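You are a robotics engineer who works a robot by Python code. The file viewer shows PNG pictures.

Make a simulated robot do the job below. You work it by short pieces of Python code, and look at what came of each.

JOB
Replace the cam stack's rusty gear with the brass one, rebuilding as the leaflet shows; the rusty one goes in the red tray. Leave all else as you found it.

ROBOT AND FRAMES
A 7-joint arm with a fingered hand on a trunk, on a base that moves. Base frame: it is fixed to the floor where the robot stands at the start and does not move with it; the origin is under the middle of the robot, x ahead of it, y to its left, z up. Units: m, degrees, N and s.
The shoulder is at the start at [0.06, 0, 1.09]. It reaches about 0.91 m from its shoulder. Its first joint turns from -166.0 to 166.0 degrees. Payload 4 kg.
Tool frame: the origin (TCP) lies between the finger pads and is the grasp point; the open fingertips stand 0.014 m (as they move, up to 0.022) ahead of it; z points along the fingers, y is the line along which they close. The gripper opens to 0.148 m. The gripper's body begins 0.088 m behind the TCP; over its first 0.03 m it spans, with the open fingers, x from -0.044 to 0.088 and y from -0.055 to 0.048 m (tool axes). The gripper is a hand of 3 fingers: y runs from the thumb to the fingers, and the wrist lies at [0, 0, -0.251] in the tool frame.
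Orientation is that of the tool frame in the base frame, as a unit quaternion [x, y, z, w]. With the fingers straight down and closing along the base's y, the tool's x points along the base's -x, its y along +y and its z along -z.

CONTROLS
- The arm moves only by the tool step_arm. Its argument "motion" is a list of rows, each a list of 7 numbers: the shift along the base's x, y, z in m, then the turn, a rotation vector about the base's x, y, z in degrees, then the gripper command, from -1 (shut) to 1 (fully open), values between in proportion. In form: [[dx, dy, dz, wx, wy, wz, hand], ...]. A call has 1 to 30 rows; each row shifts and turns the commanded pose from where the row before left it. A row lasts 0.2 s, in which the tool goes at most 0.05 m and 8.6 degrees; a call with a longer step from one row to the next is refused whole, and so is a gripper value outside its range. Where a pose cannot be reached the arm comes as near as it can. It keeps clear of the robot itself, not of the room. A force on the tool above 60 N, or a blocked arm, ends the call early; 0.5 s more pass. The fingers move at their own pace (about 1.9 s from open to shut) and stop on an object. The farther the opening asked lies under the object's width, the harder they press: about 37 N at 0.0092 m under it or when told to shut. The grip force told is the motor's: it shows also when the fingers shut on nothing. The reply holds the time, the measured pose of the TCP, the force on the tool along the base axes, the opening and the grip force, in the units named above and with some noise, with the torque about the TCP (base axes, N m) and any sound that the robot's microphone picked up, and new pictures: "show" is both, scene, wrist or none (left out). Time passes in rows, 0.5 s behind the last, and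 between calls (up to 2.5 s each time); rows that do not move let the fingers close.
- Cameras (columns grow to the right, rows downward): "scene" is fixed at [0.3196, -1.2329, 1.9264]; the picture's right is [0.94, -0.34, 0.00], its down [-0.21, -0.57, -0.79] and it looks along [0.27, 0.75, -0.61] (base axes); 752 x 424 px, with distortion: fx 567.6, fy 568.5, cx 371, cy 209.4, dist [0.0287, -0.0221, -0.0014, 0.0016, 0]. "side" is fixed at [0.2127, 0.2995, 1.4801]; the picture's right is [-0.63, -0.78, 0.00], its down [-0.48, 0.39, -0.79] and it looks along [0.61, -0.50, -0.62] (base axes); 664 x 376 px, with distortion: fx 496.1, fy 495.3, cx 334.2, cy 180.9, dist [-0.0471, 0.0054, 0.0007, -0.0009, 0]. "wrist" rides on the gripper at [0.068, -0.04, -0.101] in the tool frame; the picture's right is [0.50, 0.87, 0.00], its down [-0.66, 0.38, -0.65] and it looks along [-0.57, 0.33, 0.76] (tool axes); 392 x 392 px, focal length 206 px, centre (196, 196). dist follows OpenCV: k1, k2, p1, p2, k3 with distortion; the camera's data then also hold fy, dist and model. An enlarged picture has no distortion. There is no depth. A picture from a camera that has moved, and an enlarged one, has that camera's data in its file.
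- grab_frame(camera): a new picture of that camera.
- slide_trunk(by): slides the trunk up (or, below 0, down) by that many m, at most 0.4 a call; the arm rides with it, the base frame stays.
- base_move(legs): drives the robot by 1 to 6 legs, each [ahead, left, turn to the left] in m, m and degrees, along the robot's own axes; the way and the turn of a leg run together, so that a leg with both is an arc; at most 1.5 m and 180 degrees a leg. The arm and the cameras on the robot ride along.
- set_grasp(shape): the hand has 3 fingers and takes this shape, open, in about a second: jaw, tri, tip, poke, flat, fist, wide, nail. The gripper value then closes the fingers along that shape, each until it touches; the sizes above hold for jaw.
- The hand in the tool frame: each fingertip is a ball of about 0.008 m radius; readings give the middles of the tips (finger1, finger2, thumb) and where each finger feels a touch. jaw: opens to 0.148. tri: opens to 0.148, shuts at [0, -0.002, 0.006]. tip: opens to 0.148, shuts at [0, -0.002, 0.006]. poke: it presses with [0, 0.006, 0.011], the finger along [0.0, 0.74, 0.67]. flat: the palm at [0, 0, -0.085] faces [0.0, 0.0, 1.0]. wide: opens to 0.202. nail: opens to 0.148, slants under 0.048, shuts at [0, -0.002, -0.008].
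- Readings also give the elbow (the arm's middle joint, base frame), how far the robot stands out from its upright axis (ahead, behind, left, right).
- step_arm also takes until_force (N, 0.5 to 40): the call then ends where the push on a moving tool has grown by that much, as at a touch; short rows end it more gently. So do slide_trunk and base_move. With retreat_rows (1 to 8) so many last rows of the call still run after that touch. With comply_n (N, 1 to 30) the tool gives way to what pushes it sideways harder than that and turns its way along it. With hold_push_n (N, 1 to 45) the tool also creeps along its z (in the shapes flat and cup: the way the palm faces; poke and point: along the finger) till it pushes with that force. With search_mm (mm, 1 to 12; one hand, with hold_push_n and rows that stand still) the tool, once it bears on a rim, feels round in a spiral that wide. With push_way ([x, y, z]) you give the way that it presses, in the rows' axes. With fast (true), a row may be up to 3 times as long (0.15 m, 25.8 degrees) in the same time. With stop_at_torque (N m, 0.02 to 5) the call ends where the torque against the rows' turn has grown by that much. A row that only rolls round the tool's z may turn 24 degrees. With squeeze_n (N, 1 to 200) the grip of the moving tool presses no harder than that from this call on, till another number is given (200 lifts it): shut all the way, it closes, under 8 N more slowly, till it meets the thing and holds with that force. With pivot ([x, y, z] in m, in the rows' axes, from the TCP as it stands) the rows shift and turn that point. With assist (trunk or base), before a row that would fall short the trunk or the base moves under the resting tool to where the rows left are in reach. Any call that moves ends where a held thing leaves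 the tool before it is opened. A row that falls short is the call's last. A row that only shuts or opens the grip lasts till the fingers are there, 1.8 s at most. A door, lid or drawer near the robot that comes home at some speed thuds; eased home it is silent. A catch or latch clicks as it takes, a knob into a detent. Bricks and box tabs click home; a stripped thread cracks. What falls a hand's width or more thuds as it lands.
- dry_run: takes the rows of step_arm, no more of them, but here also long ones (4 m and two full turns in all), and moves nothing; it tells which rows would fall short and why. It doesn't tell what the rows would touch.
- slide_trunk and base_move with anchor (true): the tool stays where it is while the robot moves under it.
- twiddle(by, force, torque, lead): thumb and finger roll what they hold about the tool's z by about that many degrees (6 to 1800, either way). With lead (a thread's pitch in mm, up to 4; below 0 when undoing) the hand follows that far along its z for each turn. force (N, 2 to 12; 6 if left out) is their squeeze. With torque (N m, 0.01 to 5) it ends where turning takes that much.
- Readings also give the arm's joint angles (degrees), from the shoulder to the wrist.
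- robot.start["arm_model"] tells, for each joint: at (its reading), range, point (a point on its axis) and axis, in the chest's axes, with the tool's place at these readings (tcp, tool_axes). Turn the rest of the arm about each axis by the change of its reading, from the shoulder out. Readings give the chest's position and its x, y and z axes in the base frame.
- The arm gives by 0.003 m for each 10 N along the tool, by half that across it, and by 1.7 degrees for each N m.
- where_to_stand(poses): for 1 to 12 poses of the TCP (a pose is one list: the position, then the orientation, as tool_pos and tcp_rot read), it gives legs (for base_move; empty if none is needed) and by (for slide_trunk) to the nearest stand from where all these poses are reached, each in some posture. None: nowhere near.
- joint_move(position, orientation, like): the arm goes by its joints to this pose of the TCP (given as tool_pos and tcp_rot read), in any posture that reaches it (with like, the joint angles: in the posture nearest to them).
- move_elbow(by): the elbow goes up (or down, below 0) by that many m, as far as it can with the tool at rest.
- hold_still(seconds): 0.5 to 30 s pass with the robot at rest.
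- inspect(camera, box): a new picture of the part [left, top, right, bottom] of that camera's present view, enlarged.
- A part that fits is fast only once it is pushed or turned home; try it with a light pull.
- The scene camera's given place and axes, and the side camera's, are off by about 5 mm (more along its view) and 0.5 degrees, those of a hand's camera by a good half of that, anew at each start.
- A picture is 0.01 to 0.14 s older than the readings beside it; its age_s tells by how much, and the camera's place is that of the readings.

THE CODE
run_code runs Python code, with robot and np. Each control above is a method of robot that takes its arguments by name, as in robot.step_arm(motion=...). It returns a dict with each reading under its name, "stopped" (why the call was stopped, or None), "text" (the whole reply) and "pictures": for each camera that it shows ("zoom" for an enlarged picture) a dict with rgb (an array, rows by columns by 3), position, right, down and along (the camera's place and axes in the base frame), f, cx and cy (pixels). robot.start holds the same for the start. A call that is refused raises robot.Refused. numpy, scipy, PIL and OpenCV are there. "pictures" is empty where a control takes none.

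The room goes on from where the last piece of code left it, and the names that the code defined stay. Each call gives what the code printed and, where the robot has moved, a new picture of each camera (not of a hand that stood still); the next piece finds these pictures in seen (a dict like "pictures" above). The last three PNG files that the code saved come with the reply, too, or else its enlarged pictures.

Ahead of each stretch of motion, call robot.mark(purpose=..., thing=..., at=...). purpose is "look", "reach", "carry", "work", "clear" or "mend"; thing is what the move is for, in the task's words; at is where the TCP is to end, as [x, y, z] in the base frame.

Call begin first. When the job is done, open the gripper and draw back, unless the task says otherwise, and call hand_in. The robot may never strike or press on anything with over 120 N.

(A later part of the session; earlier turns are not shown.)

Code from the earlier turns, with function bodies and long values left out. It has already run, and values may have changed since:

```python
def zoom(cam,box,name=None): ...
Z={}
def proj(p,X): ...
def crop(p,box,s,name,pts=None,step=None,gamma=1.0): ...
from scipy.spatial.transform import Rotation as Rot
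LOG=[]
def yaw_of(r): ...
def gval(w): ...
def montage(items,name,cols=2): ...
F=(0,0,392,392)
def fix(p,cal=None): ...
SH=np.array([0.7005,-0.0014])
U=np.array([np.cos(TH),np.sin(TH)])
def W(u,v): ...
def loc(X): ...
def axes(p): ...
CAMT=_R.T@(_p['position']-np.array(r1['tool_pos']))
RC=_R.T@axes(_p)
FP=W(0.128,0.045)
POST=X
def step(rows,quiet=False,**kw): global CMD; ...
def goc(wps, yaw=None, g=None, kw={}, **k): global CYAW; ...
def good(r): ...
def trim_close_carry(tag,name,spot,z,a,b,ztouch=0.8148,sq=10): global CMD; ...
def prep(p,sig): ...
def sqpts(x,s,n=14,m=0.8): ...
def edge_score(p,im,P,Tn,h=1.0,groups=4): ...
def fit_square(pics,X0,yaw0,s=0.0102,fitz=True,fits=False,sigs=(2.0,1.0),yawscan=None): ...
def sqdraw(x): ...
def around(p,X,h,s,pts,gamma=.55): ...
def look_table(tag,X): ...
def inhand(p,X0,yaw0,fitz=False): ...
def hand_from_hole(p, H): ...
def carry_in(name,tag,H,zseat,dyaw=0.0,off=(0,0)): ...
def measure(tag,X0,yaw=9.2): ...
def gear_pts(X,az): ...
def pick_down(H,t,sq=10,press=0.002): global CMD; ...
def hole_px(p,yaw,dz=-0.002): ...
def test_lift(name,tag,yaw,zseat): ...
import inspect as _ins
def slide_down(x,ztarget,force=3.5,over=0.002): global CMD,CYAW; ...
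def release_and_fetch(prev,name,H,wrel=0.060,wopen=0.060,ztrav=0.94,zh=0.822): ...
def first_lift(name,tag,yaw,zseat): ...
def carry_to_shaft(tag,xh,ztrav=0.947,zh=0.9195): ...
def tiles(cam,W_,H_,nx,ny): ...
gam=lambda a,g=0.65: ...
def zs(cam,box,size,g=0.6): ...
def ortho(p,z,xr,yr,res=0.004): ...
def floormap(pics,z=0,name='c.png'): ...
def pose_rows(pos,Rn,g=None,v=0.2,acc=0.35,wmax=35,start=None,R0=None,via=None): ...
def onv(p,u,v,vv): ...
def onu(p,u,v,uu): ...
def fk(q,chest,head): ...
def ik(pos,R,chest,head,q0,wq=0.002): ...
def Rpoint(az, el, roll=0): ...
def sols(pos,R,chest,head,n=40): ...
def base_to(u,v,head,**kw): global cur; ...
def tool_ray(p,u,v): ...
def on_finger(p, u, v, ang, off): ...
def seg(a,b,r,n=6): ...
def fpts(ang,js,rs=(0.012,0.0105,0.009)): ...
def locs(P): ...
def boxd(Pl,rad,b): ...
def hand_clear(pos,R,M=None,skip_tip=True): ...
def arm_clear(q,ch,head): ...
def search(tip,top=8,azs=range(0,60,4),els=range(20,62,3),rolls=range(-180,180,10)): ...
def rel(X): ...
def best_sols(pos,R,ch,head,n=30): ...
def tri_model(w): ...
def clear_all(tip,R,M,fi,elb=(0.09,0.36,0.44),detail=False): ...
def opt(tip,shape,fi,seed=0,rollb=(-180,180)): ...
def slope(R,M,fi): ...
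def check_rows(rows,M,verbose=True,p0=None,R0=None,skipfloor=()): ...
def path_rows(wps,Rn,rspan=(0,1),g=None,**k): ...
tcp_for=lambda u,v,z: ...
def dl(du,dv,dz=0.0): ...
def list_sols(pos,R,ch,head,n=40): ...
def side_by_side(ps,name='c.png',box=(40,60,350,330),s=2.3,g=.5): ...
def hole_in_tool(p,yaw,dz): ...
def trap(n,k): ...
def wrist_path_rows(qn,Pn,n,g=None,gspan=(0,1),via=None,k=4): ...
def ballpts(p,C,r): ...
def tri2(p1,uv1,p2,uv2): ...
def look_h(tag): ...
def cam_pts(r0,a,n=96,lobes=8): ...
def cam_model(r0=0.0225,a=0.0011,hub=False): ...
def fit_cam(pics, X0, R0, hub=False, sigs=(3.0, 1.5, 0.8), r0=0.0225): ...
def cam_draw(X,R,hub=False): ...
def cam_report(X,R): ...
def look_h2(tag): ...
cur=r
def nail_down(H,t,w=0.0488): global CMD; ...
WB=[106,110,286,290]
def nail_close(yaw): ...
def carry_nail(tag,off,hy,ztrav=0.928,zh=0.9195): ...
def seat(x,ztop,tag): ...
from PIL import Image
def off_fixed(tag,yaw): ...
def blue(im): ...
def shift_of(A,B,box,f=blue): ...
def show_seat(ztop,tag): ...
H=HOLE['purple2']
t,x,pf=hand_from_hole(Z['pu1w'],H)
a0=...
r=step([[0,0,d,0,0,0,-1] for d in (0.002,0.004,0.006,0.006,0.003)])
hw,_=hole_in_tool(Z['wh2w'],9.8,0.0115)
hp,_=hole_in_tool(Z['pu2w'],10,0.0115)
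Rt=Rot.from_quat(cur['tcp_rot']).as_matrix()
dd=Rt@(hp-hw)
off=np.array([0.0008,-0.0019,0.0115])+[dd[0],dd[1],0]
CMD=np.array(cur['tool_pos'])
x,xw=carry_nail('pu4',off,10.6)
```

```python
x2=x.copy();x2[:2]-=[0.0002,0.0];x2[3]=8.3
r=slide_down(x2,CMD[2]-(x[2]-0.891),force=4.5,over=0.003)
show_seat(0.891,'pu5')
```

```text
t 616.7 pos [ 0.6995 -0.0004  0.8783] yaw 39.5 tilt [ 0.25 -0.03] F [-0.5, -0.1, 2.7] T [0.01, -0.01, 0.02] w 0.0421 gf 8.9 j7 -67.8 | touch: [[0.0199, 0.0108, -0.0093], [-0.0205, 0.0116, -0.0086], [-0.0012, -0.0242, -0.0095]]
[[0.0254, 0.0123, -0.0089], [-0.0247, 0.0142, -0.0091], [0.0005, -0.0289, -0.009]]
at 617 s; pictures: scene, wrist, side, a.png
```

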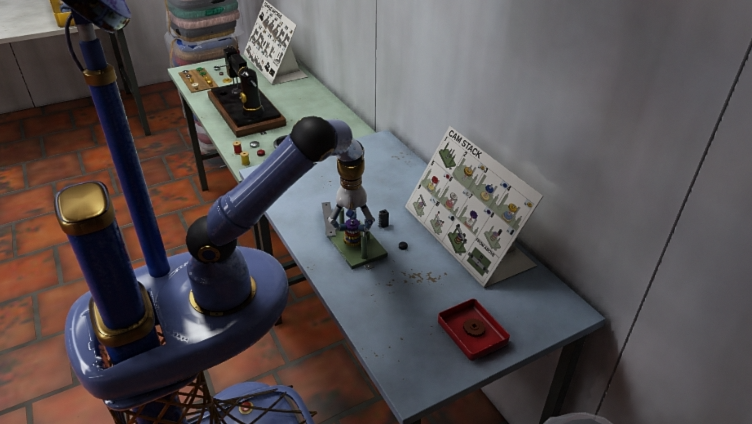

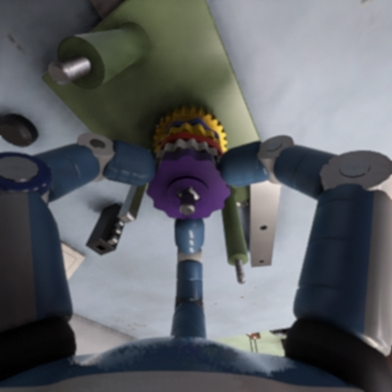

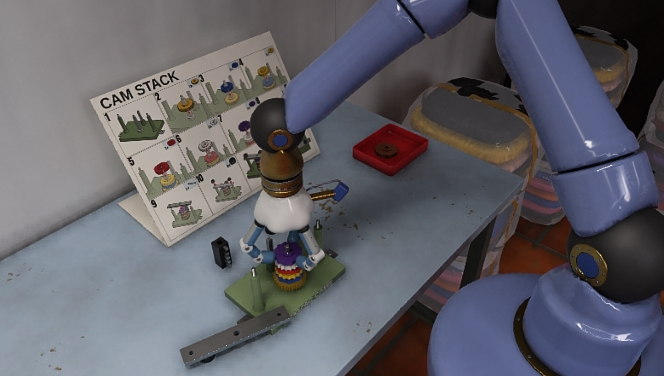

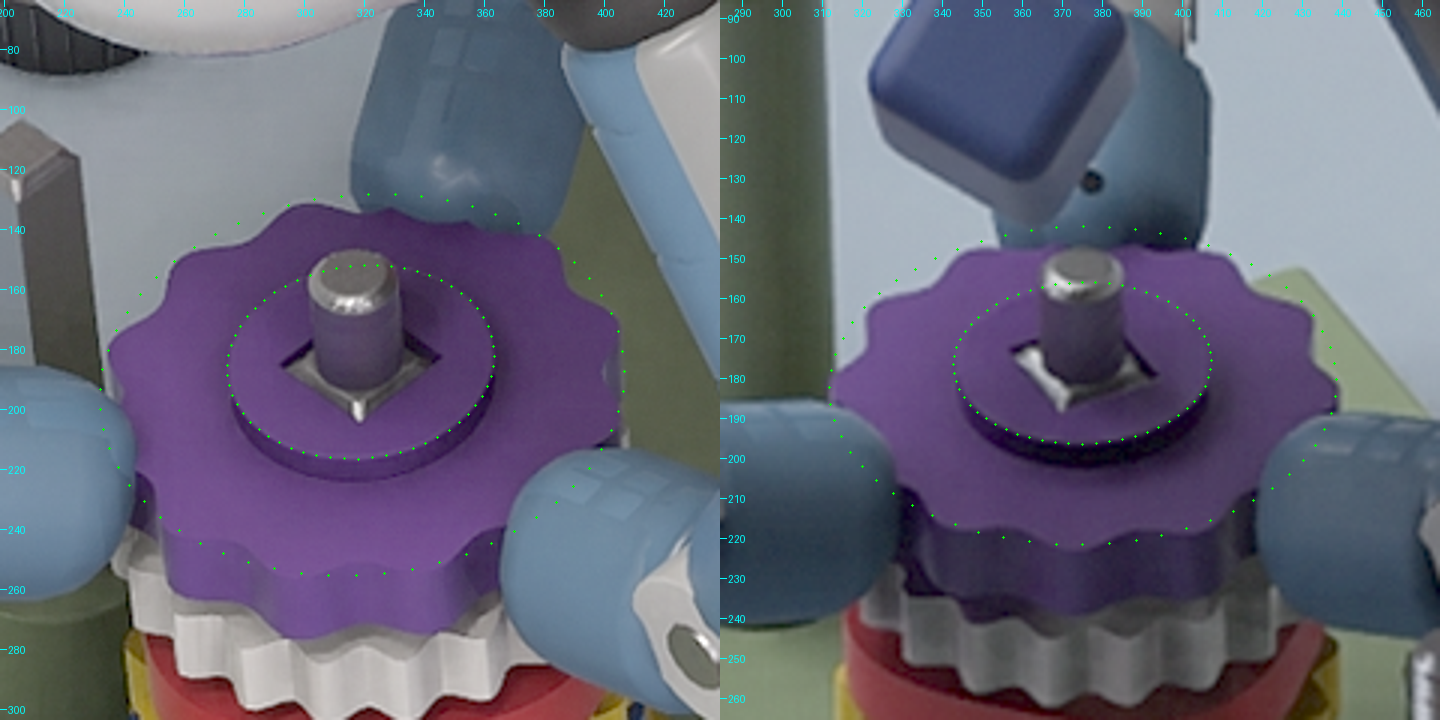

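```python
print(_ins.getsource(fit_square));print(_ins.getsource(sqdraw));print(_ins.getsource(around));print(FP,POST,loc(POST))
def zoom_at(X,tag,hs=(55,31),hc=(47,27)):
    ps0=fix(robot.grab_frame(camera='side')['pictures']['side']);pc0=fix(robot.grab_frame(camera='scene')['pictures']['scene'])
    us=proj(ps0,X);uc=proj(pc0,X)
    Z[tag+'s']=zoom('side',[int(us[0]-hs[0]),int(us[1]-hs[1]),int(us[0]+hs[0]),int(us[1]+hs[1])]);Z[tag+'c']=zoom('scene',[int(uc[0]-hc[0]),int(uc[1]-hc[1]),int(uc[0]+hc[0]),int(uc[1]+hc[1])])
    return fix(Z[tag+'s']),fix(Z[tag+'c'])
FB=np.r_[W(0.128+0.0047,0.045)[:2],0.8525]
ps,pc=zoom_at(FB-[0,0,0.025],'fo0')
P_=sqdraw(np.r_[FB,9.2,0.021])
montage([around(ps,FB-[0,0,0.025],120,3,P_),around(pc,FB-[0,0,0.025],90,4,P_)],'a.png')
print(type(LOG),len(LOG),LOG[0].keys() if hasattr(LOG[0],'keys') else LOG[0])
```

```text
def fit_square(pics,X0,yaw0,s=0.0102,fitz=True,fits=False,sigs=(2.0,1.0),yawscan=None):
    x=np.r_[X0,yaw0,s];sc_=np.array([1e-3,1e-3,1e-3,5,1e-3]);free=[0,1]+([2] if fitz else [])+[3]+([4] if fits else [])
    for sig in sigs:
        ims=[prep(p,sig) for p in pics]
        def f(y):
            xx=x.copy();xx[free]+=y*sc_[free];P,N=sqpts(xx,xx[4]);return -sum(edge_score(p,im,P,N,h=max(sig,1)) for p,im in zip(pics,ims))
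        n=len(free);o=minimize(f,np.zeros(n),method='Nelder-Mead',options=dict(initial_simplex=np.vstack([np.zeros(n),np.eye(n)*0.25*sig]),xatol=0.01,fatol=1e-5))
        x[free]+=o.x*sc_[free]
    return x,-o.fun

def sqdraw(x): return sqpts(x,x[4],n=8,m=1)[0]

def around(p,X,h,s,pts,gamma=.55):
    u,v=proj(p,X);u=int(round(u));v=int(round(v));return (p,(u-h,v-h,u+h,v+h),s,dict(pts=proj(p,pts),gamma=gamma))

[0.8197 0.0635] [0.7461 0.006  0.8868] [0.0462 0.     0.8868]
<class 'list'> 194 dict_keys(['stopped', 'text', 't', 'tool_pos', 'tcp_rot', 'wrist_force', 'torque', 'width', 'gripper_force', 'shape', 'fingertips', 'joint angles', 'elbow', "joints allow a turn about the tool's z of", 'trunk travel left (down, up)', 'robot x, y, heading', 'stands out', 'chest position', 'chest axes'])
at 617 s; pictures: a.png
```

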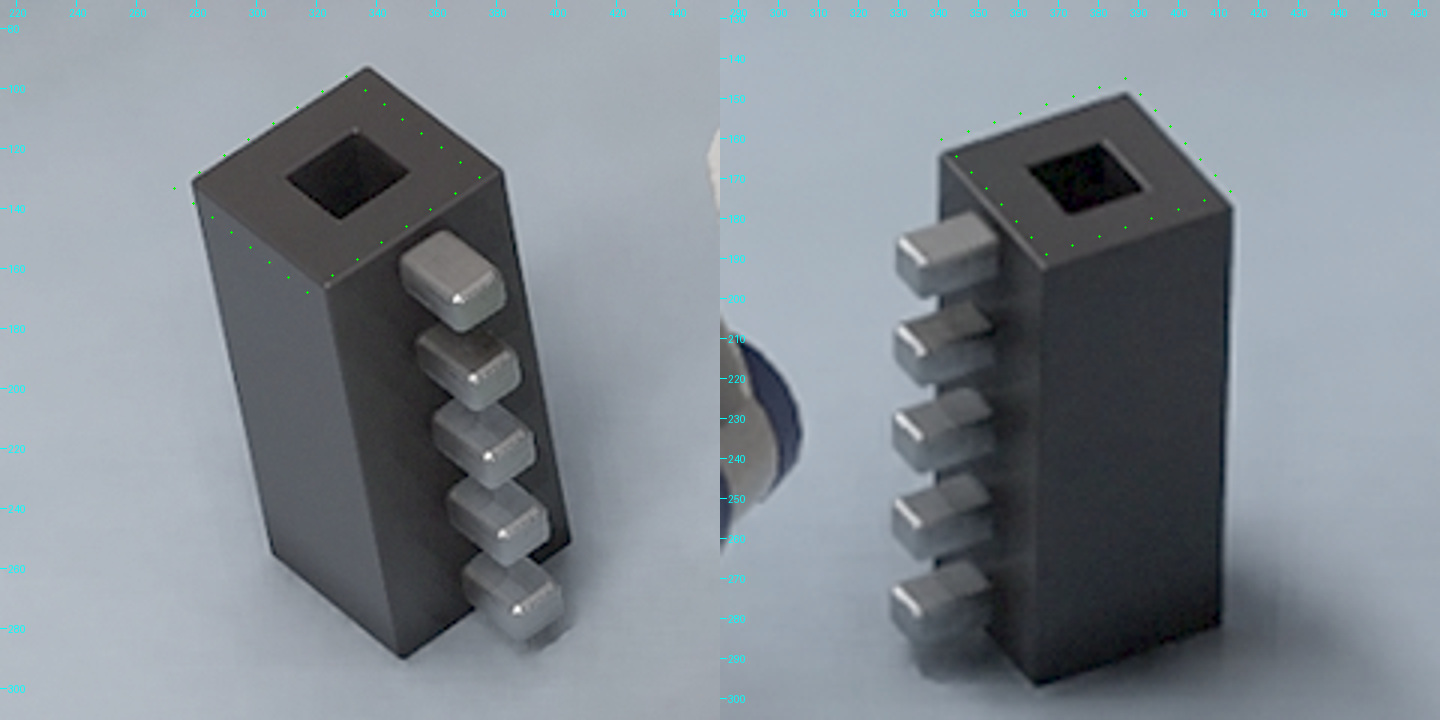

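```python
def fit_foll(ps,pc,X0,yaw=9.2,s=0.0082):
    best=None
    for d in ([0,0,0],[.0015,0,0],[-.0015,0,0],[0,.0015,0],[0,-.0015,0],[0,0,.0015],[0,0,-.0015]):
        c=fit_square([ps,pc],np.array(X0)+d,yaw,s=s,fits=True,sigs=(3.0,1.5,0.8))
        if best is None or c[1]>best[1]: best=c
    return best
xo,sc1=fit_foll(ps,pc,FB,s=0.021);xi,sc2=fit_foll(ps,pc,xo[:3],xo[3],s=0.0082)
print(xo,sc1,xi,sc2,loc(xi[:3]))
P_=np.vstack([sqdraw(xo),sqdraw(xi)])
montage([around(ps,xi[:3],80,4,P_),around(pc,xi[:3],60,6,P_)],'a.png')
for i,r in enumerate(LOG):
    if i<75: print(i,round(r['t']),r['shape'],np.round(r['tool_pos'],4),round(yaw_of(r['tcp_rot']),1),r['width'],r['gripper_force'],np.round(np.array(r['fingertips'])*1000).astype(int).tolist(),r.get('touch'))
```

```text
[0.8237 0.0622 0.8524 8.8466 0.0219] 4.032114028930664 [0.8236 0.0622 0.8526 9.1103 0.0087] 4.101958751678467 [0.1317 0.0431 0.8526]
Traceback (most recent call last):
  File "code203", line 12, in <module>
    if i<75: print(i,round(r['t']),r['shape'],np.round(r['tool_pos'],4),round(yaw_of(r['tcp_rot']),1),r['width'],r['gripper_force'],np.round(np.array(r['fingertips'])*1000).astype(int).tolist(),r.get('touch'))
                                                                              ~~~~~~^^^^^^^^^^^^^^
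  File "code13", line 10, in yaw_of
    R=toolR(r);return np.degrees(np.arctan2(-R[0,1],R[1,1]))
  File "code11", line 7, in toolR
    def toolR(r): return Rot.from_quat(r['tcp_rot']).as_matrix()
                                       ~^^^^^^^^^^^
TypeError: list indices must be integers or slices, not str
at 617 s; pictures: a.png
```

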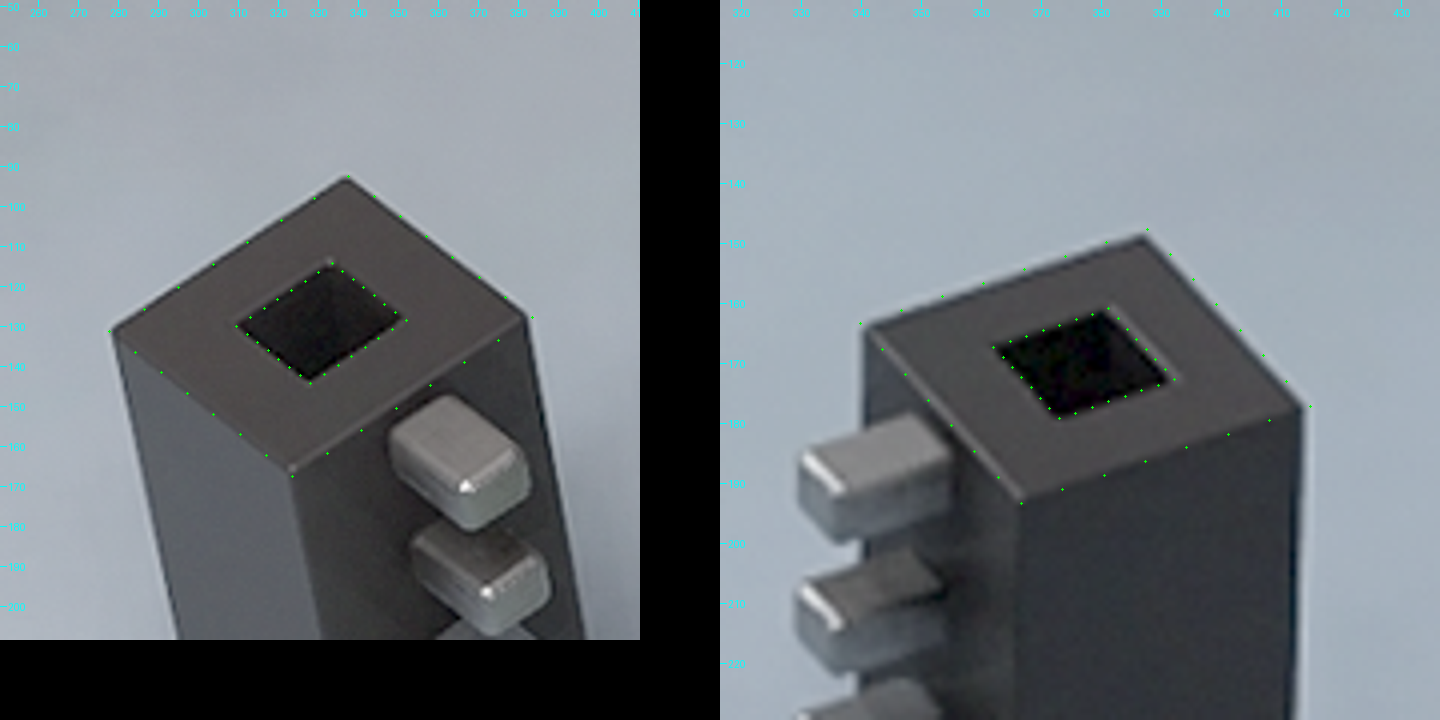

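```python
XF=xi.copy()
for i,r in enumerate(LOG):
    if i<80: print(i,round(r['t']),r['shape'],np.round(r['tool_pos'],4),round(yaw_of(r),1),r['width'],r['gripper_force'],np.round(r['wrist_force'],1),np.round(np.array(r['fingertips'])*1000).astype(int).tolist(),[None if q is None else np.round(np.array(q)*1000).astype(int).tolist() for q in r['touch']] if r.get('touch') else '')
```

```text
64.9 0.0198 13.7 [-1.1  1.5  0.2] [[14, 9, 6], [-16, 10, 6], [0, -19, 5]] [[12, 6, 5], [-11, 7, 6], [0, -14, 6]]
21 120 tri [ 0.7123 -0.0708  0.918 ] 95.5 0.02 20.2 [-0.5  3.4 -6. ] [[14, 9, 6], [-16, 8, 5], [0, -17, 6]] [[12, 8, 6], [-11, 7, 5], [2, -13, 6]]
22 125 tri [ 0.7124 -0.0711  0.9183] 165.1 0.0369 0.1 [-0.1 -0.7 -0.5] [[22, 13, 5], [-23, 13, 6], [0, -25, 6]] 
23 127 tri [ 0.7137 -0.072   0.9187] 165.2 0.0238 14.2 [ 1.8 -0.4  0. ] [[15, 9, 4], [-16, 9, 5], [-1, -18, 5]] [[12, 6, 5], [-12, 6, 5], [-1, -13, 5]]
24 130 tri [ 0.7123 -0.0719  0.9213] 95.4 0.0239 13.8 [0.2 0.  0.1] [[15, 9, 4], [-15, 10, 5], [-1, -18, 5]] [[11, 7, 6], [-13, 7, 5], [-1, -12, 4]]
25 134 tri [ 0.8403 -0.0502  0.8218] 38.7 0.0241 13.8 [-0.1 -0.6 -0.1] [[15, 9, 4], [-16, 9, 5], [-1, -18, 5]] [[10, 6, 5], [-12, 6, 4], [0, -13, 5]]
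26 135 tri [ 0.8387 -0.0505  0.814 ] 38.7 0.0243 17.2 [ 0.1 -0.1  1.1] [[15, 8, 5], [-16, 9, 5], [-1, -18, 5]] [[10, 6, 6], [-12, 6, 6], [-1, -13, 4]]
27 136 tri [ 0.8387 -0.0505  0.8142] 38.7 0.039 0.2 [0.1 0.2 1.2] [[19, 10, 4], [-18, 10, 3], [0, -24, 3]] 
28 143 tri [0.6881 0.0721 0.9308] -80.0 0.039 0.1 [-0.3  1.   0.7] [[24, 13, 6], [-24, 14, 6], [0, -28, 6]] 
29 144 tri [0.689  0.07   0.9161] -80.0 0.039 0.0 [-0.8 -0.4  0.4] [[24, 13, 6], [-24, 14, 6], [0, -28, 6]] 
30 145 tri [0.6889 0.0695 0.9157] -79.8 0.0222 23.9 [-1.3 -2.4  0.4] [[17, 10, 5], [-14, 6, 4], [0, -19, 5]] [[12, 7, 5], [-9, 6, 5], [3, -14, 5]]
31 147 tri [0.6874 0.0738 0.9177] 105.5 0.0224 29.8 [-4.4  8.4 -0.8] [[16, 10, 6], [-14, 6, 4], [0, -17, 5]] [[12, 8, 5], [-9, 6, 5], [1, -12, 4]]
32 156 tri [0.688  0.0712 0.9174] 160.1 0.0358 0.0 [ 0.2 -0.1 -0.3] [[23, 13, 5], [-22, 13, 6], [0, -25, 6]] 
33 157 tri [0.6876 0.0718 0.9159] 160.0 0.021 17.9 [-0.3  1.8 -0.2] [[16, 8, 4], [-16, 9, 6], [0, -17, 6]] [[11, 7, 5], [-10, 8, 6], [1, -12, 6]]
34 160 tri [0.6892 0.0727 0.9184] 105.3 0.0202 19.9 [-0.2  2.1 -0.5] [[16, 8, 4], [-15, 9, 5], [0, -17, 6]] [[12, 8, 5], [-11, 7, 5], [1, -12, 6]]
35 164 tri [0.6887 0.0708 0.9188] 159.7 0.0353 0.2 [-0.6 -0.9  0. ] [[21, 14, 6], [-22, 13, 6], [0, -26, 6]] 
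36 165 tri [0.6887 0.0712 0.9186] 160.1 0.0206 13.9 [-0.1  0.  -0.6] [[15, 8, 4], [-17, 10, 6], [0, -18, 6]] [[10, 6, 5], [-12, 8, 6], [1, -11, 6]]
37 168 tri [0.6883 0.0705 0.9193] 105.4 0.0218 20.5 [-3.  -1.2  0.5] [[14, 9, 5], [-16, 9, 5], [-1, -17, 4]] [[11, 7, 5], [-13, 7, 5], [0, -13, 5]]
38 173 tri [0.6893 0.0711 0.9196] 160.0 0.0367 0.1 [0.5 0.6 0. ] [[22, 13, 6], [-23, 13, 6], [0, -25, 6]] 
39 174 tri [0.6894 0.0707 0.9202] 160.2 0.0221 20.1 [-0.1 -0.8  0.6] [[14, 8, 4], [-16, 9, 6], [0, -17, 5]] [[10, 7, 4], [-11, 6, 6], [-1, -13, 4]]
40 177 tri [0.6903 0.0705 0.9205] 105.1 0.0214 19.8 [ 0.5 -4.3 -1. ] [[14, 9, 5], [-16, 9, 6], [0, -16, 6]] [[10, 7, 7], [-12, 7, 5], [-1, -12, 6]]
41 182 tri [0.6897 0.0703 0.9209] 160.0 0.0359 0.0 [ 0.6 -0.1  0. ] [[23, 14, 7], [-22, 13, 6], [0, -26, 7]] 
42 183 tri [0.69   0.0707 0.9211] 160.0 0.0203 13.9 [ 1.6  0.5 -0.4] [[15, 9, 6], [-17, 9, 6], [0, -18, 6]] [[10, 7, 6], [-12, 8, 6], [-1, -11, 6]]
43 186 tri [0.6905 0.0699 0.9216] 105.4 0.0202 20.1 [ 2.5 -2.1 -7.7] [[14, 8, 5], [-17, 10, 6], [0, -16, 5]] [[10, 8, 5], [-12, 8, 6], [-2, -11, 5]]
44 191 tri [0.6884 0.0698 0.9205] 159.6 0.0375 0.0 [0.3 0.3 0. ] [[23, 12, 6], [-23, 13, 5], [0, -26, 5]] 
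45 193 tri [0.6908 0.0711 0.9216] 160.0 0.0223 14.3 [ 0.5  1.9 -0.3] [[14, 9, 5], [-17, 9, 5], [0, -18, 6]] [[9, 7, 6], [-12, 9, 5], [0, -12, 6]]
46 196 tri [0.6892 0.0704 0.9258] 104.8 0.0211 14.0 [ 0.9 -0.7  0.7] [[16, 11, 7], [-15, 11, 5], [0, -16, 5]] [[12, 8, 6], [-11, 9, 5], [1, -12, 5]]
47 201 tri [0.6736 0.177  0.825 ] 39.3 0.0212 14.4 [-0.2 -0.1 -0.2] [[14, 11, 5], [-16, 11, 5], [0, -16, 5]] [[10, 8, 5], [-12, 10, 5], [1, -12, 5]]
48 202 tri [0.6713 0.1779 0.8157] 39.3 0.0222 16.1 [0.2 0.  0.6] [[15, 10, 6], [-16, 11, 5], [0, -16, 5]] [[11, 8, 5], [-11, 10, 5], [2, -11, 5]]
49 203 tri [0.6713 0.1779 0.8156] 39.3 0.0404 0.0 [-0.1 -0.6  0.1] [[24, 14, 6], [-24, 15, 5], [0, -28, 6]] 
50 206 tri [0.7059 0.0002 0.9058] 39.2 0.0555 0.1 [ 0.1  0.2 -0.3] [[31, 18, 6], [-32, 18, 6], [0, -36, 6]] 
51 208 tri [0.7077 0.0001 0.9058] 39.3 0.0373 0.0 [ 2.4  2.  -0.1] [[27, 15, 6], [-21, 11, 7], [0, -28, 7]] [None, [-16, 14, 7], None]
52 210 tri [0.7083 0.0002 0.9048] 39.4 0.057 0.1 [ 0.2 -0.1  0.2] [[31, 18, 6], [-31, 18, 6], [1, -36, 5]] 
53 214 tri [ 0.6927 -0.0029  0.9305] 98.9 0.0567 0.1 [ 0.1 -0.4  0.4] [[31, 18, 6], [-31, 18, 6], [1, -36, 5]] 
54 217 jaw [ 0.6909 -0.0018  0.9027] 99.3 0.0448 0.0 [-0.7 -1.   3. ] [[11, 11, -2], [-12, 11, -2], [0, -29, 4]] [[11, 4, 2], [-11, 5, 2], [0, -24, 4]]
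55 219 jaw [ 0.6912 -0.0019  0.903 ] 99.3 0.0574 0.0 [ 0.5  0.  -0.3] [[32, 18, 6], [-31, 18, 6], [0, -36, 6]] 
56 222 jaw [ 0.6909 -0.003   0.9028] 99.3 0.0323 11.9 [-2.8 -4.2  0.4] [[15, 11, 8], [-18, 11, 5], [0, -30, 6]] [[15, 6, 13], [-18, 4, 5], [-1, -30, 11]]
57 223 jaw [ 0.6901 -0.0049  0.9071] 99.3 0.0283 11.8 [-2.8 -4.6 -1.7] [[11, 12, 7], [-8, 10, 2], [-1, -29, 6]] [[12, 6, 14], [-8, 4, 3], [0, -24, 6]]
58 225 jaw [ 0.6905 -0.0035  0.9122] 99.4 0.0285 12.1 [-1.8 -1.9 -2. ] [[6, 9, 6], [-7, 10, 2], [-1, -29, 6]] [[6, 4, 5], [-5, 5, 7], [1, -24, 6]]
59 226 jaw [ 0.6908 -0.0029  0.9055] 99.4 0.0285 12.1 [-2.1 -3.5  1.7] [[6, 9, 6], [-6, 9, 1], [-1, -29, 6]] [[4, 5, 5], [-3, 5, 6], [0, -24, 6]]
60 228 jaw [ 0.6908 -0.0031  0.9055] 99.4 0.0713 0.0 [ 0.2 -0.2  0.3] [[38, 22, 5], [-38, 23, 6], [0, -45, 6]] 
61 229 jaw [0.6987 0.0001 0.9012] 99.4 0.0712 0.1 [-0.2  0.4 -0.1] [[38, 22, 5], [-38, 23, 6], [0, -45, 6]] 
62 231 jaw [ 0.6981 -0.0011  0.9018] 99.4 0.0387 7.1 [-2.4 -0.7 -1. ] [[22, 16, 5], [-27, 17, 4], [0, -23, 5]] [[22, 12, 5], [-26, 11, 5], [0, -17, 5]]
63 234 jaw [ 0.698  -0.0027  0.9262] 99.4 0.037 6.9 [ 0.  -0.3 -1.4] [[21, 16, 5], [-24, 16, 5], [0, -24, 6]] [[21, 11, 6], [-24, 10, 5], [0, -18, 6]]
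64 238 jaw [0.6548 0.1276 0.8441] 79.0 0.0372 7.2 [-0.8 -0.2 -0.7] [[20, 15, 5], [-24, 16, 5], [0, -24, 6]] [[20, 9, 5], [-23, 11, 5], [0, -19, 6]]
65 239 jaw [0.6547 0.128  0.8255] 79.0 0.0374 7.1 [-0.4 -0.3 -0.9] [[19, 15, 4], [-24, 16, 5], [0, -24, 6]] [[19, 10, 5], [-24, 10, 5], [0, -18, 6]]
66 240 jaw [0.6553 0.1267 0.8254] 79.0 0.0698 0.1 [-0.1 -0.3  0.1] [[38, 22, 5], [-38, 21, 6], [0, -42, 6]] 
67 243 jaw [0.7419 0.0067 0.9448] 98.9 0.0698 0.0 [ 0.  -0.2 -0.2] [[37, 22, 6], [-38, 21, 6], [0, -42, 6]] 
68 248 tri [0.7405 0.0075 0.9247] 99.4 0.0414 0.0 [ 0.5  1.  -0.3] [[24, 14, 6], [-24, 14, 6], [0, -28, 6]] 
69 249 tri [0.7415 0.007  0.887 ] 99.4 0.0414 0.1 [-0.2 -0.8 -1.4] [[24, 14, 6], [-24, 14, 6], [0, -28, 6]] 
70 251 tri [0.7417 0.0071 0.887 ] 99.4 0.0247 11.8 [0.6 0.1 0.1] [[16, 9, 5], [-16, 9, 5], [1, -20, 5]] [[10, 8, 5], [-12, 8, 6], [0, -14, 5]]
71 254 tri [0.7403 0.0071 0.9494] 99.4 0.0243 11.8 [-0.1  0.1 -0.4] [[16, 9, 5], [-16, 9, 5], [0, -19, 5]] [[11, 8, 5], [-11, 8, 6], [1, -14, 5]]
72 256 tri [0.8205 0.0651 0.8622] 99.4 0.0247 11.6 [-0.8 -0.3  0.1] [[16, 9, 5], [-16, 10, 5], [0, -19, 5]] [[10, 8, 5], [-10, 8, 5], [0, -14, 6]]
73 258 tri [0.8211 0.0642 0.8494] 99.4 0.0244 12.7 [-0.2  0.8  0.9] [[16, 10, 5], [-16, 10, 5], [0, -19, 5]] [[10, 8, 5], [-11, 8, 5], [0, -14, 6]]
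74 259 tri [0.8216 0.0628 0.8508] 99.4 0.0424 0.0 [0.5 0.2 0.5] [[25, 15, 5], [-25, 13, 7], [-1, -30, 6]] 
75 263 tri [0.6991 0.0012 0.8911] 39.0 0.0604 0.0 [0.2 0.1 0.2] [[33, 19, 6], [-33, 19, 6], [0, -38, 6]] 
76 265 tri [0.6999 0.0003 0.892 ] 39.0 0.0436 9.5 [-1.2 -0.3 -0.9] [[24, 14, 5], [-24, 14, 6], [1, -30, 5]] [[21, 11, 6], [-20, 11, 6], [0, -25, 5]]
77 269 tri [ 0.7424 -0.2588  0.8225] 39.2 0.0435 9.9 [ 0.1 -1.   0.6] [[24, 14, 5], [-25, 14, 6], [1, -30, 5]] [[20, 10, 6], [-20, 9, 6], [0, -25, 4]]
78 271 tri [ 0.7433 -0.2592  0.8152] 39.2 0.0447 9.9 [ 0.  -0.3  0.1] [[24, 13, 5], [-25, 14, 5], [0, -31, 5]] [[20, 9, 6], [-20, 11, 4], [-1, -26, 5]]
79 272 tri [ 0.7429 -0.2592  0.8151] 39.2 0.0643 0.1 [ 0.4 -0.2  2.6] [[36, 22, 6], [-35, 21, 6], [-1, -38, 6]] [[36, 22, 15], [-37, 21, 16], None]
at 617 s; pictures: none, as the robot has not moved
```

```python
robot.mark(purpose="clear",thing="purple cam",at=[CMD[0],CMD[1],0.932])
step([[0,0,0,0,0,0,gval(0.052)]],quiet=True);print('released',cur['width'],cur['wrist_force'],cur.get('touch'))
goc([[CMD[0],CMD[1],0.932]])
T=XF[:2]-0.0033*U[:2]+[0,0.001]
robot.mark(purpose="reach",thing="follower",at=[T[0],T[1],0.850])
r=robot.set_grasp(shape='tri');cur=r;G=1.0
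r=goc([[*T,0.932],[*T,0.875]],99.2,gval(0.041),rad=0.04,gspan=(0,0.5),yspan=(0,0.75),v=0.1,kw=dict(squeeze_n=200));print(r['fingertips'])
Z['fo1w']=zoom('wrist',[106,80,286,260]);pf=fix(Z['fo1w'])
best=max((fit_square([pf],XF[:3]+[dx,dy,0],9.2,s=0.0087,fitz=False,sigs=(3.0,1.0)) for dx in (-.002,0,.002) for dy in (-.002,0,.002)),key=lambda a:a[1]);x=best[0]
R=axes(pf)@RC.T;t=pf['position']-R@CAMT+(XF[:3]-x[:3]);print('true tcp',t,loc(t)-loc(XF[:3]),x)
crop(pf,F,2,'c.png',gamma=.6,pts=proj(pf,sqdraw(x)))
Z['fo1s']=zoom('side',[235,220,345,282]);Image.fromarray(Z['fo1s']['rgb']).save('a.png')
```

```text
released 0.0505 [-0.3, 0.2, -0.3] None
t 619.2 pos [0.7006 0.0006 0.9323] yaw 39.5 tilt [ 0.25 -0.03] F [-0.7, 0.2, 0.3] T [0.0, 0.01, -0.01] w 0.0509 gf 0.0 j7 -72.3
t 623.4 pos [0.8202 0.0618 0.8759] yaw 99.1 tilt [ 0. -0.] F [0.1, -0.3, 0.1] T [0.01, -0.01, 0.0] w 0.0395 gf 0.2 j7 -133.1
[[0.0248, 0.0144, 0.0061], [-0.0247, 0.014, 0.0053], [-0.0002, -0.0275, 0.0056]]
true tcp [0.8201 0.0601 0.8737] [-0.0038 -0.0015  0.0211] [0.823  0.0648 0.8526 8.4799 0.0087]
at 623 s; pictures: scene, wrist, side, c.png, a.png
```

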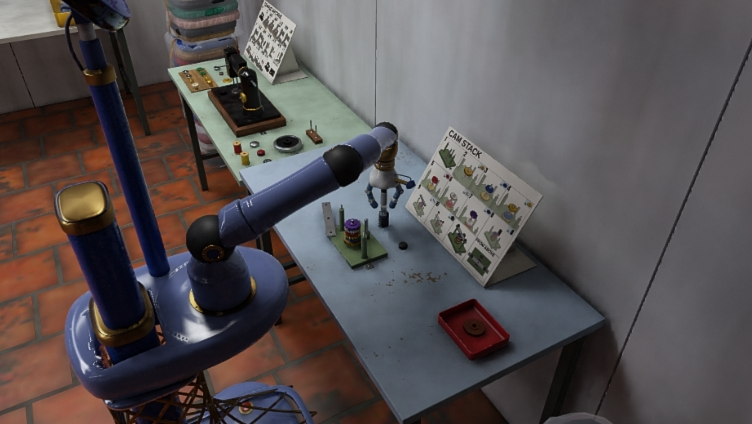

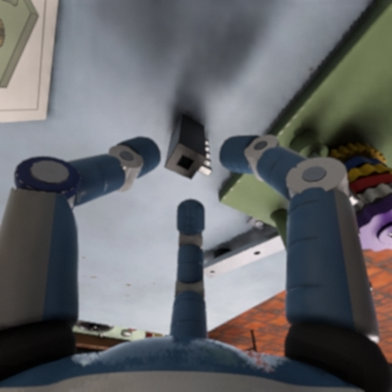

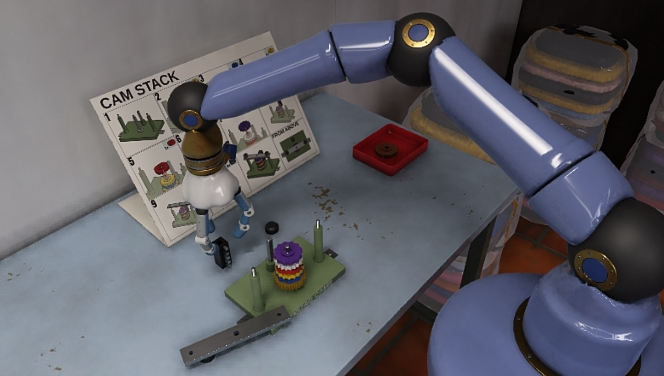

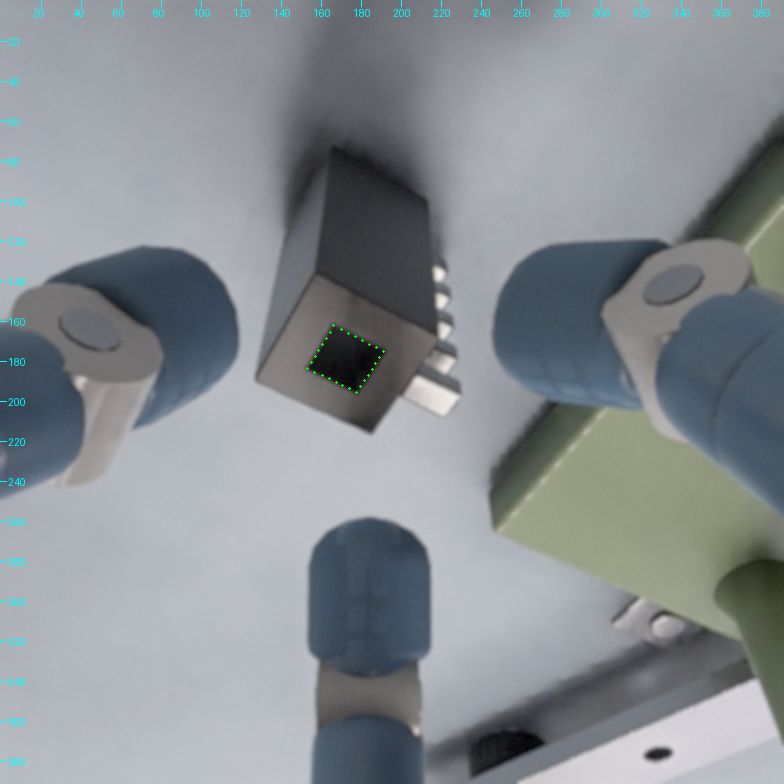

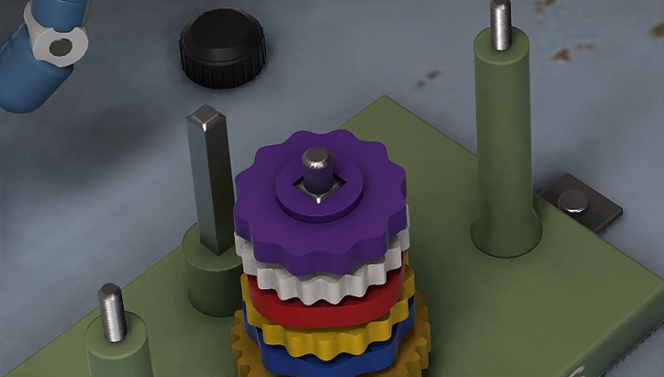

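```python
r=goc([[CMD[0]+0.0005,CMD[1]+0.0016,0.866],[CMD[0]+0.0005,CMD[1]+0.0016,0.8500]],rad=0.004,v=0.06)
r=step([[0,0,0,0,0,0,-1]]*4,squeeze_n=5);print(r['fingertips'])
r=step([[0,0,0,0,0,0,-1]]*2,squeeze_n=12);print(r['fingertips'])
ps,pc=zoom_at(XF[:3]-[0,0,0.025],'fo2')
P_=np.vstack([sqdraw(xo),sqdraw(XF)])
montage([around(ps,FB-[0,0,0.025],120,3,P_),around(pc,FB-[0,0,0.025],90,4,P_)],'a.png')
Z['fo2w']=zoom('wrist',WB);crop(fix(Z['fo2w']),F,2,'c.png',gamma=.6)
```

```text
t 624.5 pos [0.8218 0.0631 0.8517] yaw 99.1 tilt [ 0. -0.] F [0.3, -0.2, -0.2] T [0.03, -0.06, 0.0] w 0.04 gf 0.0 j7 -132.7
t 626.3 pos [0.8218 0.0631 0.8519] yaw 99.1 tilt [0.16 0.01] F [0.1, -0.02, 0.25] T [-0.04, 0.01, 0.02] w 0.024 gf 5.1 j7 -132.7 | touch: [[0.0115, 0.0089, 0.0044], [-0.0103, 0.0086, 0.005], [0.0, -0.013, 0.0073]]
[[0.0165, 0.0094, 0.0053], [-0.0165, 0.0094, 0.0063], [-0.0002, -0.019, 0.0058]]
t 627.0 pos [0.8218 0.0631 0.8519] yaw 99.1 tilt [0.16 0.01] F [0.17, -0.18, -0.27] T [0.0, 0.03, -0.01] w 0.0244 gf 12.0 j7 -132.7 | touch: [[0.0103, 0.009, 0.0054], [-0.0114, 0.0093, 0.0052], [-0.0003, -0.0117, 0.0057]]
[[0.017, 0.009, 0.006], [-0.0161, 0.0093, 0.0049], [-0.0002, -0.0177, 0.0047]]
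at 627 s; pictures: scene, wrist, side, a.png, c.png
```

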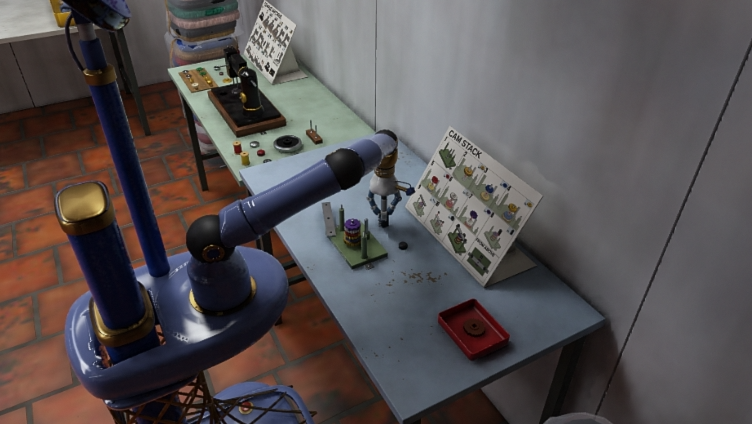

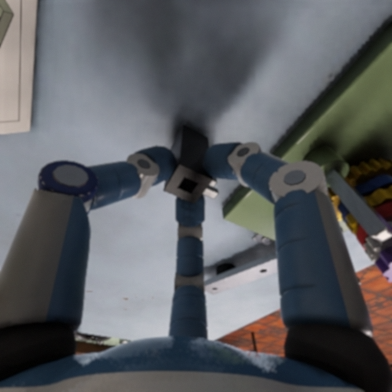

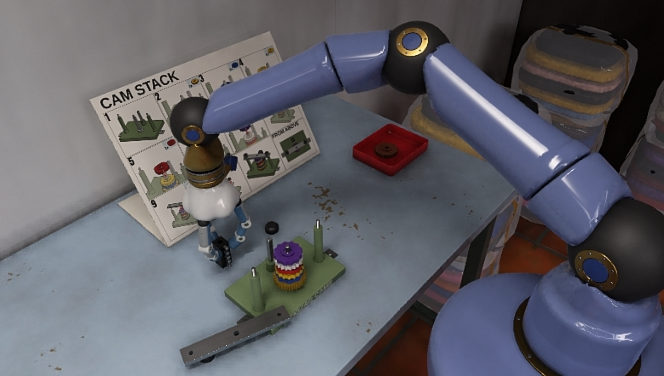

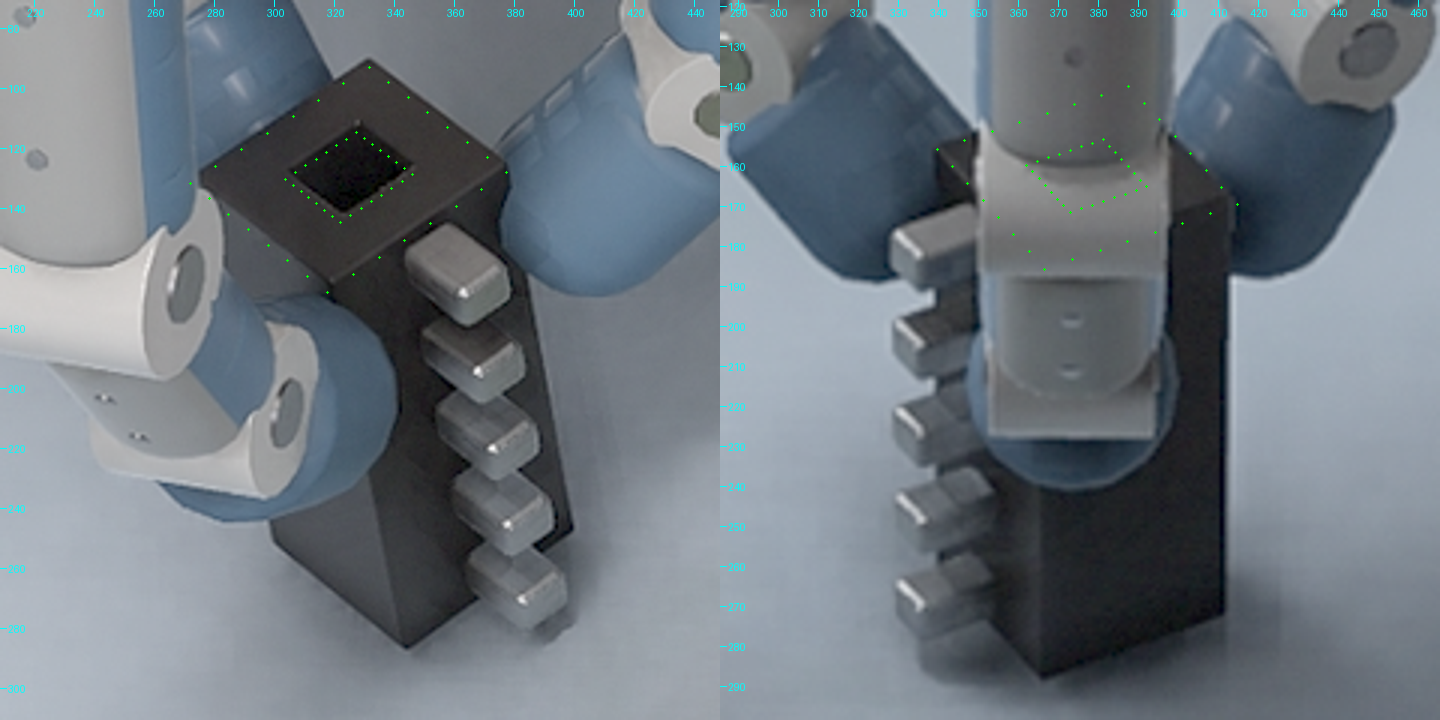

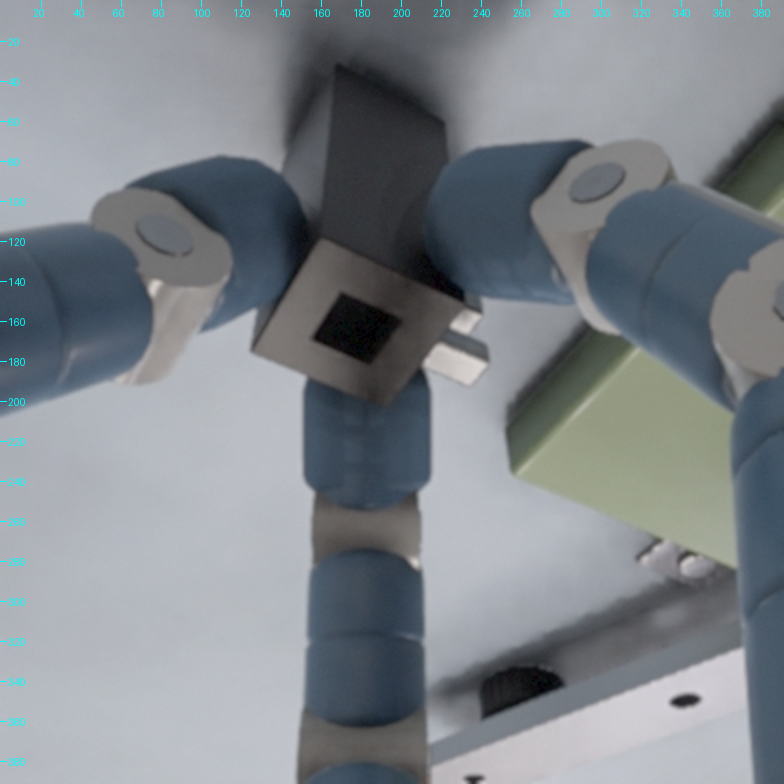

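```python
robot.mark(purpose="carry",thing="follower",at=[*(POST[:2]-0.002*U[:2]),0.888])
r=step([[0,0,d,0,0,0,-1] for d in (0.002,0.004,0.006,0.006,0.003)]);print(r['fingertips'])
Z['fo3w']=zoom('wrist',WB)
def foll_px(p):
    p=fix(p);R=axes(p)@RC.T;t=p['position']-R@CAMT
    c=max((fit_square([p],t+[dx,dy,0.001],9.2,s=0.0087,fitz=False,sigs=(4.,2.,1.)) for dx in (0,.003) for dy in (-.0015,.0015)),key=lambda a:a[1])[0]
    return np.r_[proj(p,c[:3]),c[3]].round(1)
print(foll_px(Z['fo2w']),foll_px(Z['fo3w']))
crop(fix(Z['fo3w']),F,2,'c.png',gamma=.6)
ps,pc=zoom_at(XF[:3]-[0,0,0.005],'fo3')
montage([around(ps,XF[:3]-[0,0,0.005],120,3,P_+[0,0,0.021]),around(pc,XF[:3]-[0,0,0.005],90,4,P_+[0,0,0.021])],'a.png')
```

```text
t 628.3 pos [0.8219 0.0632 0.8726] yaw 99.1 tilt [0.16 0.01] F [-0.6, -0.4, 0.4] T [-0.02, 0.01, 0.0] w 0.0244 gf 12.0 j7 -133.4 | touch: [[0.012, 0.0085, 0.0045], [-0.0111, 0.0087, 0.0048], [0.0, -0.0123, 0.005]]
[[0.0154, 0.0084, 0.0051], [-0.0161, 0.0093, 0.0049], [-0.0002, -0.0177, 0.0047]]
[176.9 164.1   9.2] [177.1 164.4   8.9]
at 628 s; pictures: scene, wrist, side, c.png, a.png
```

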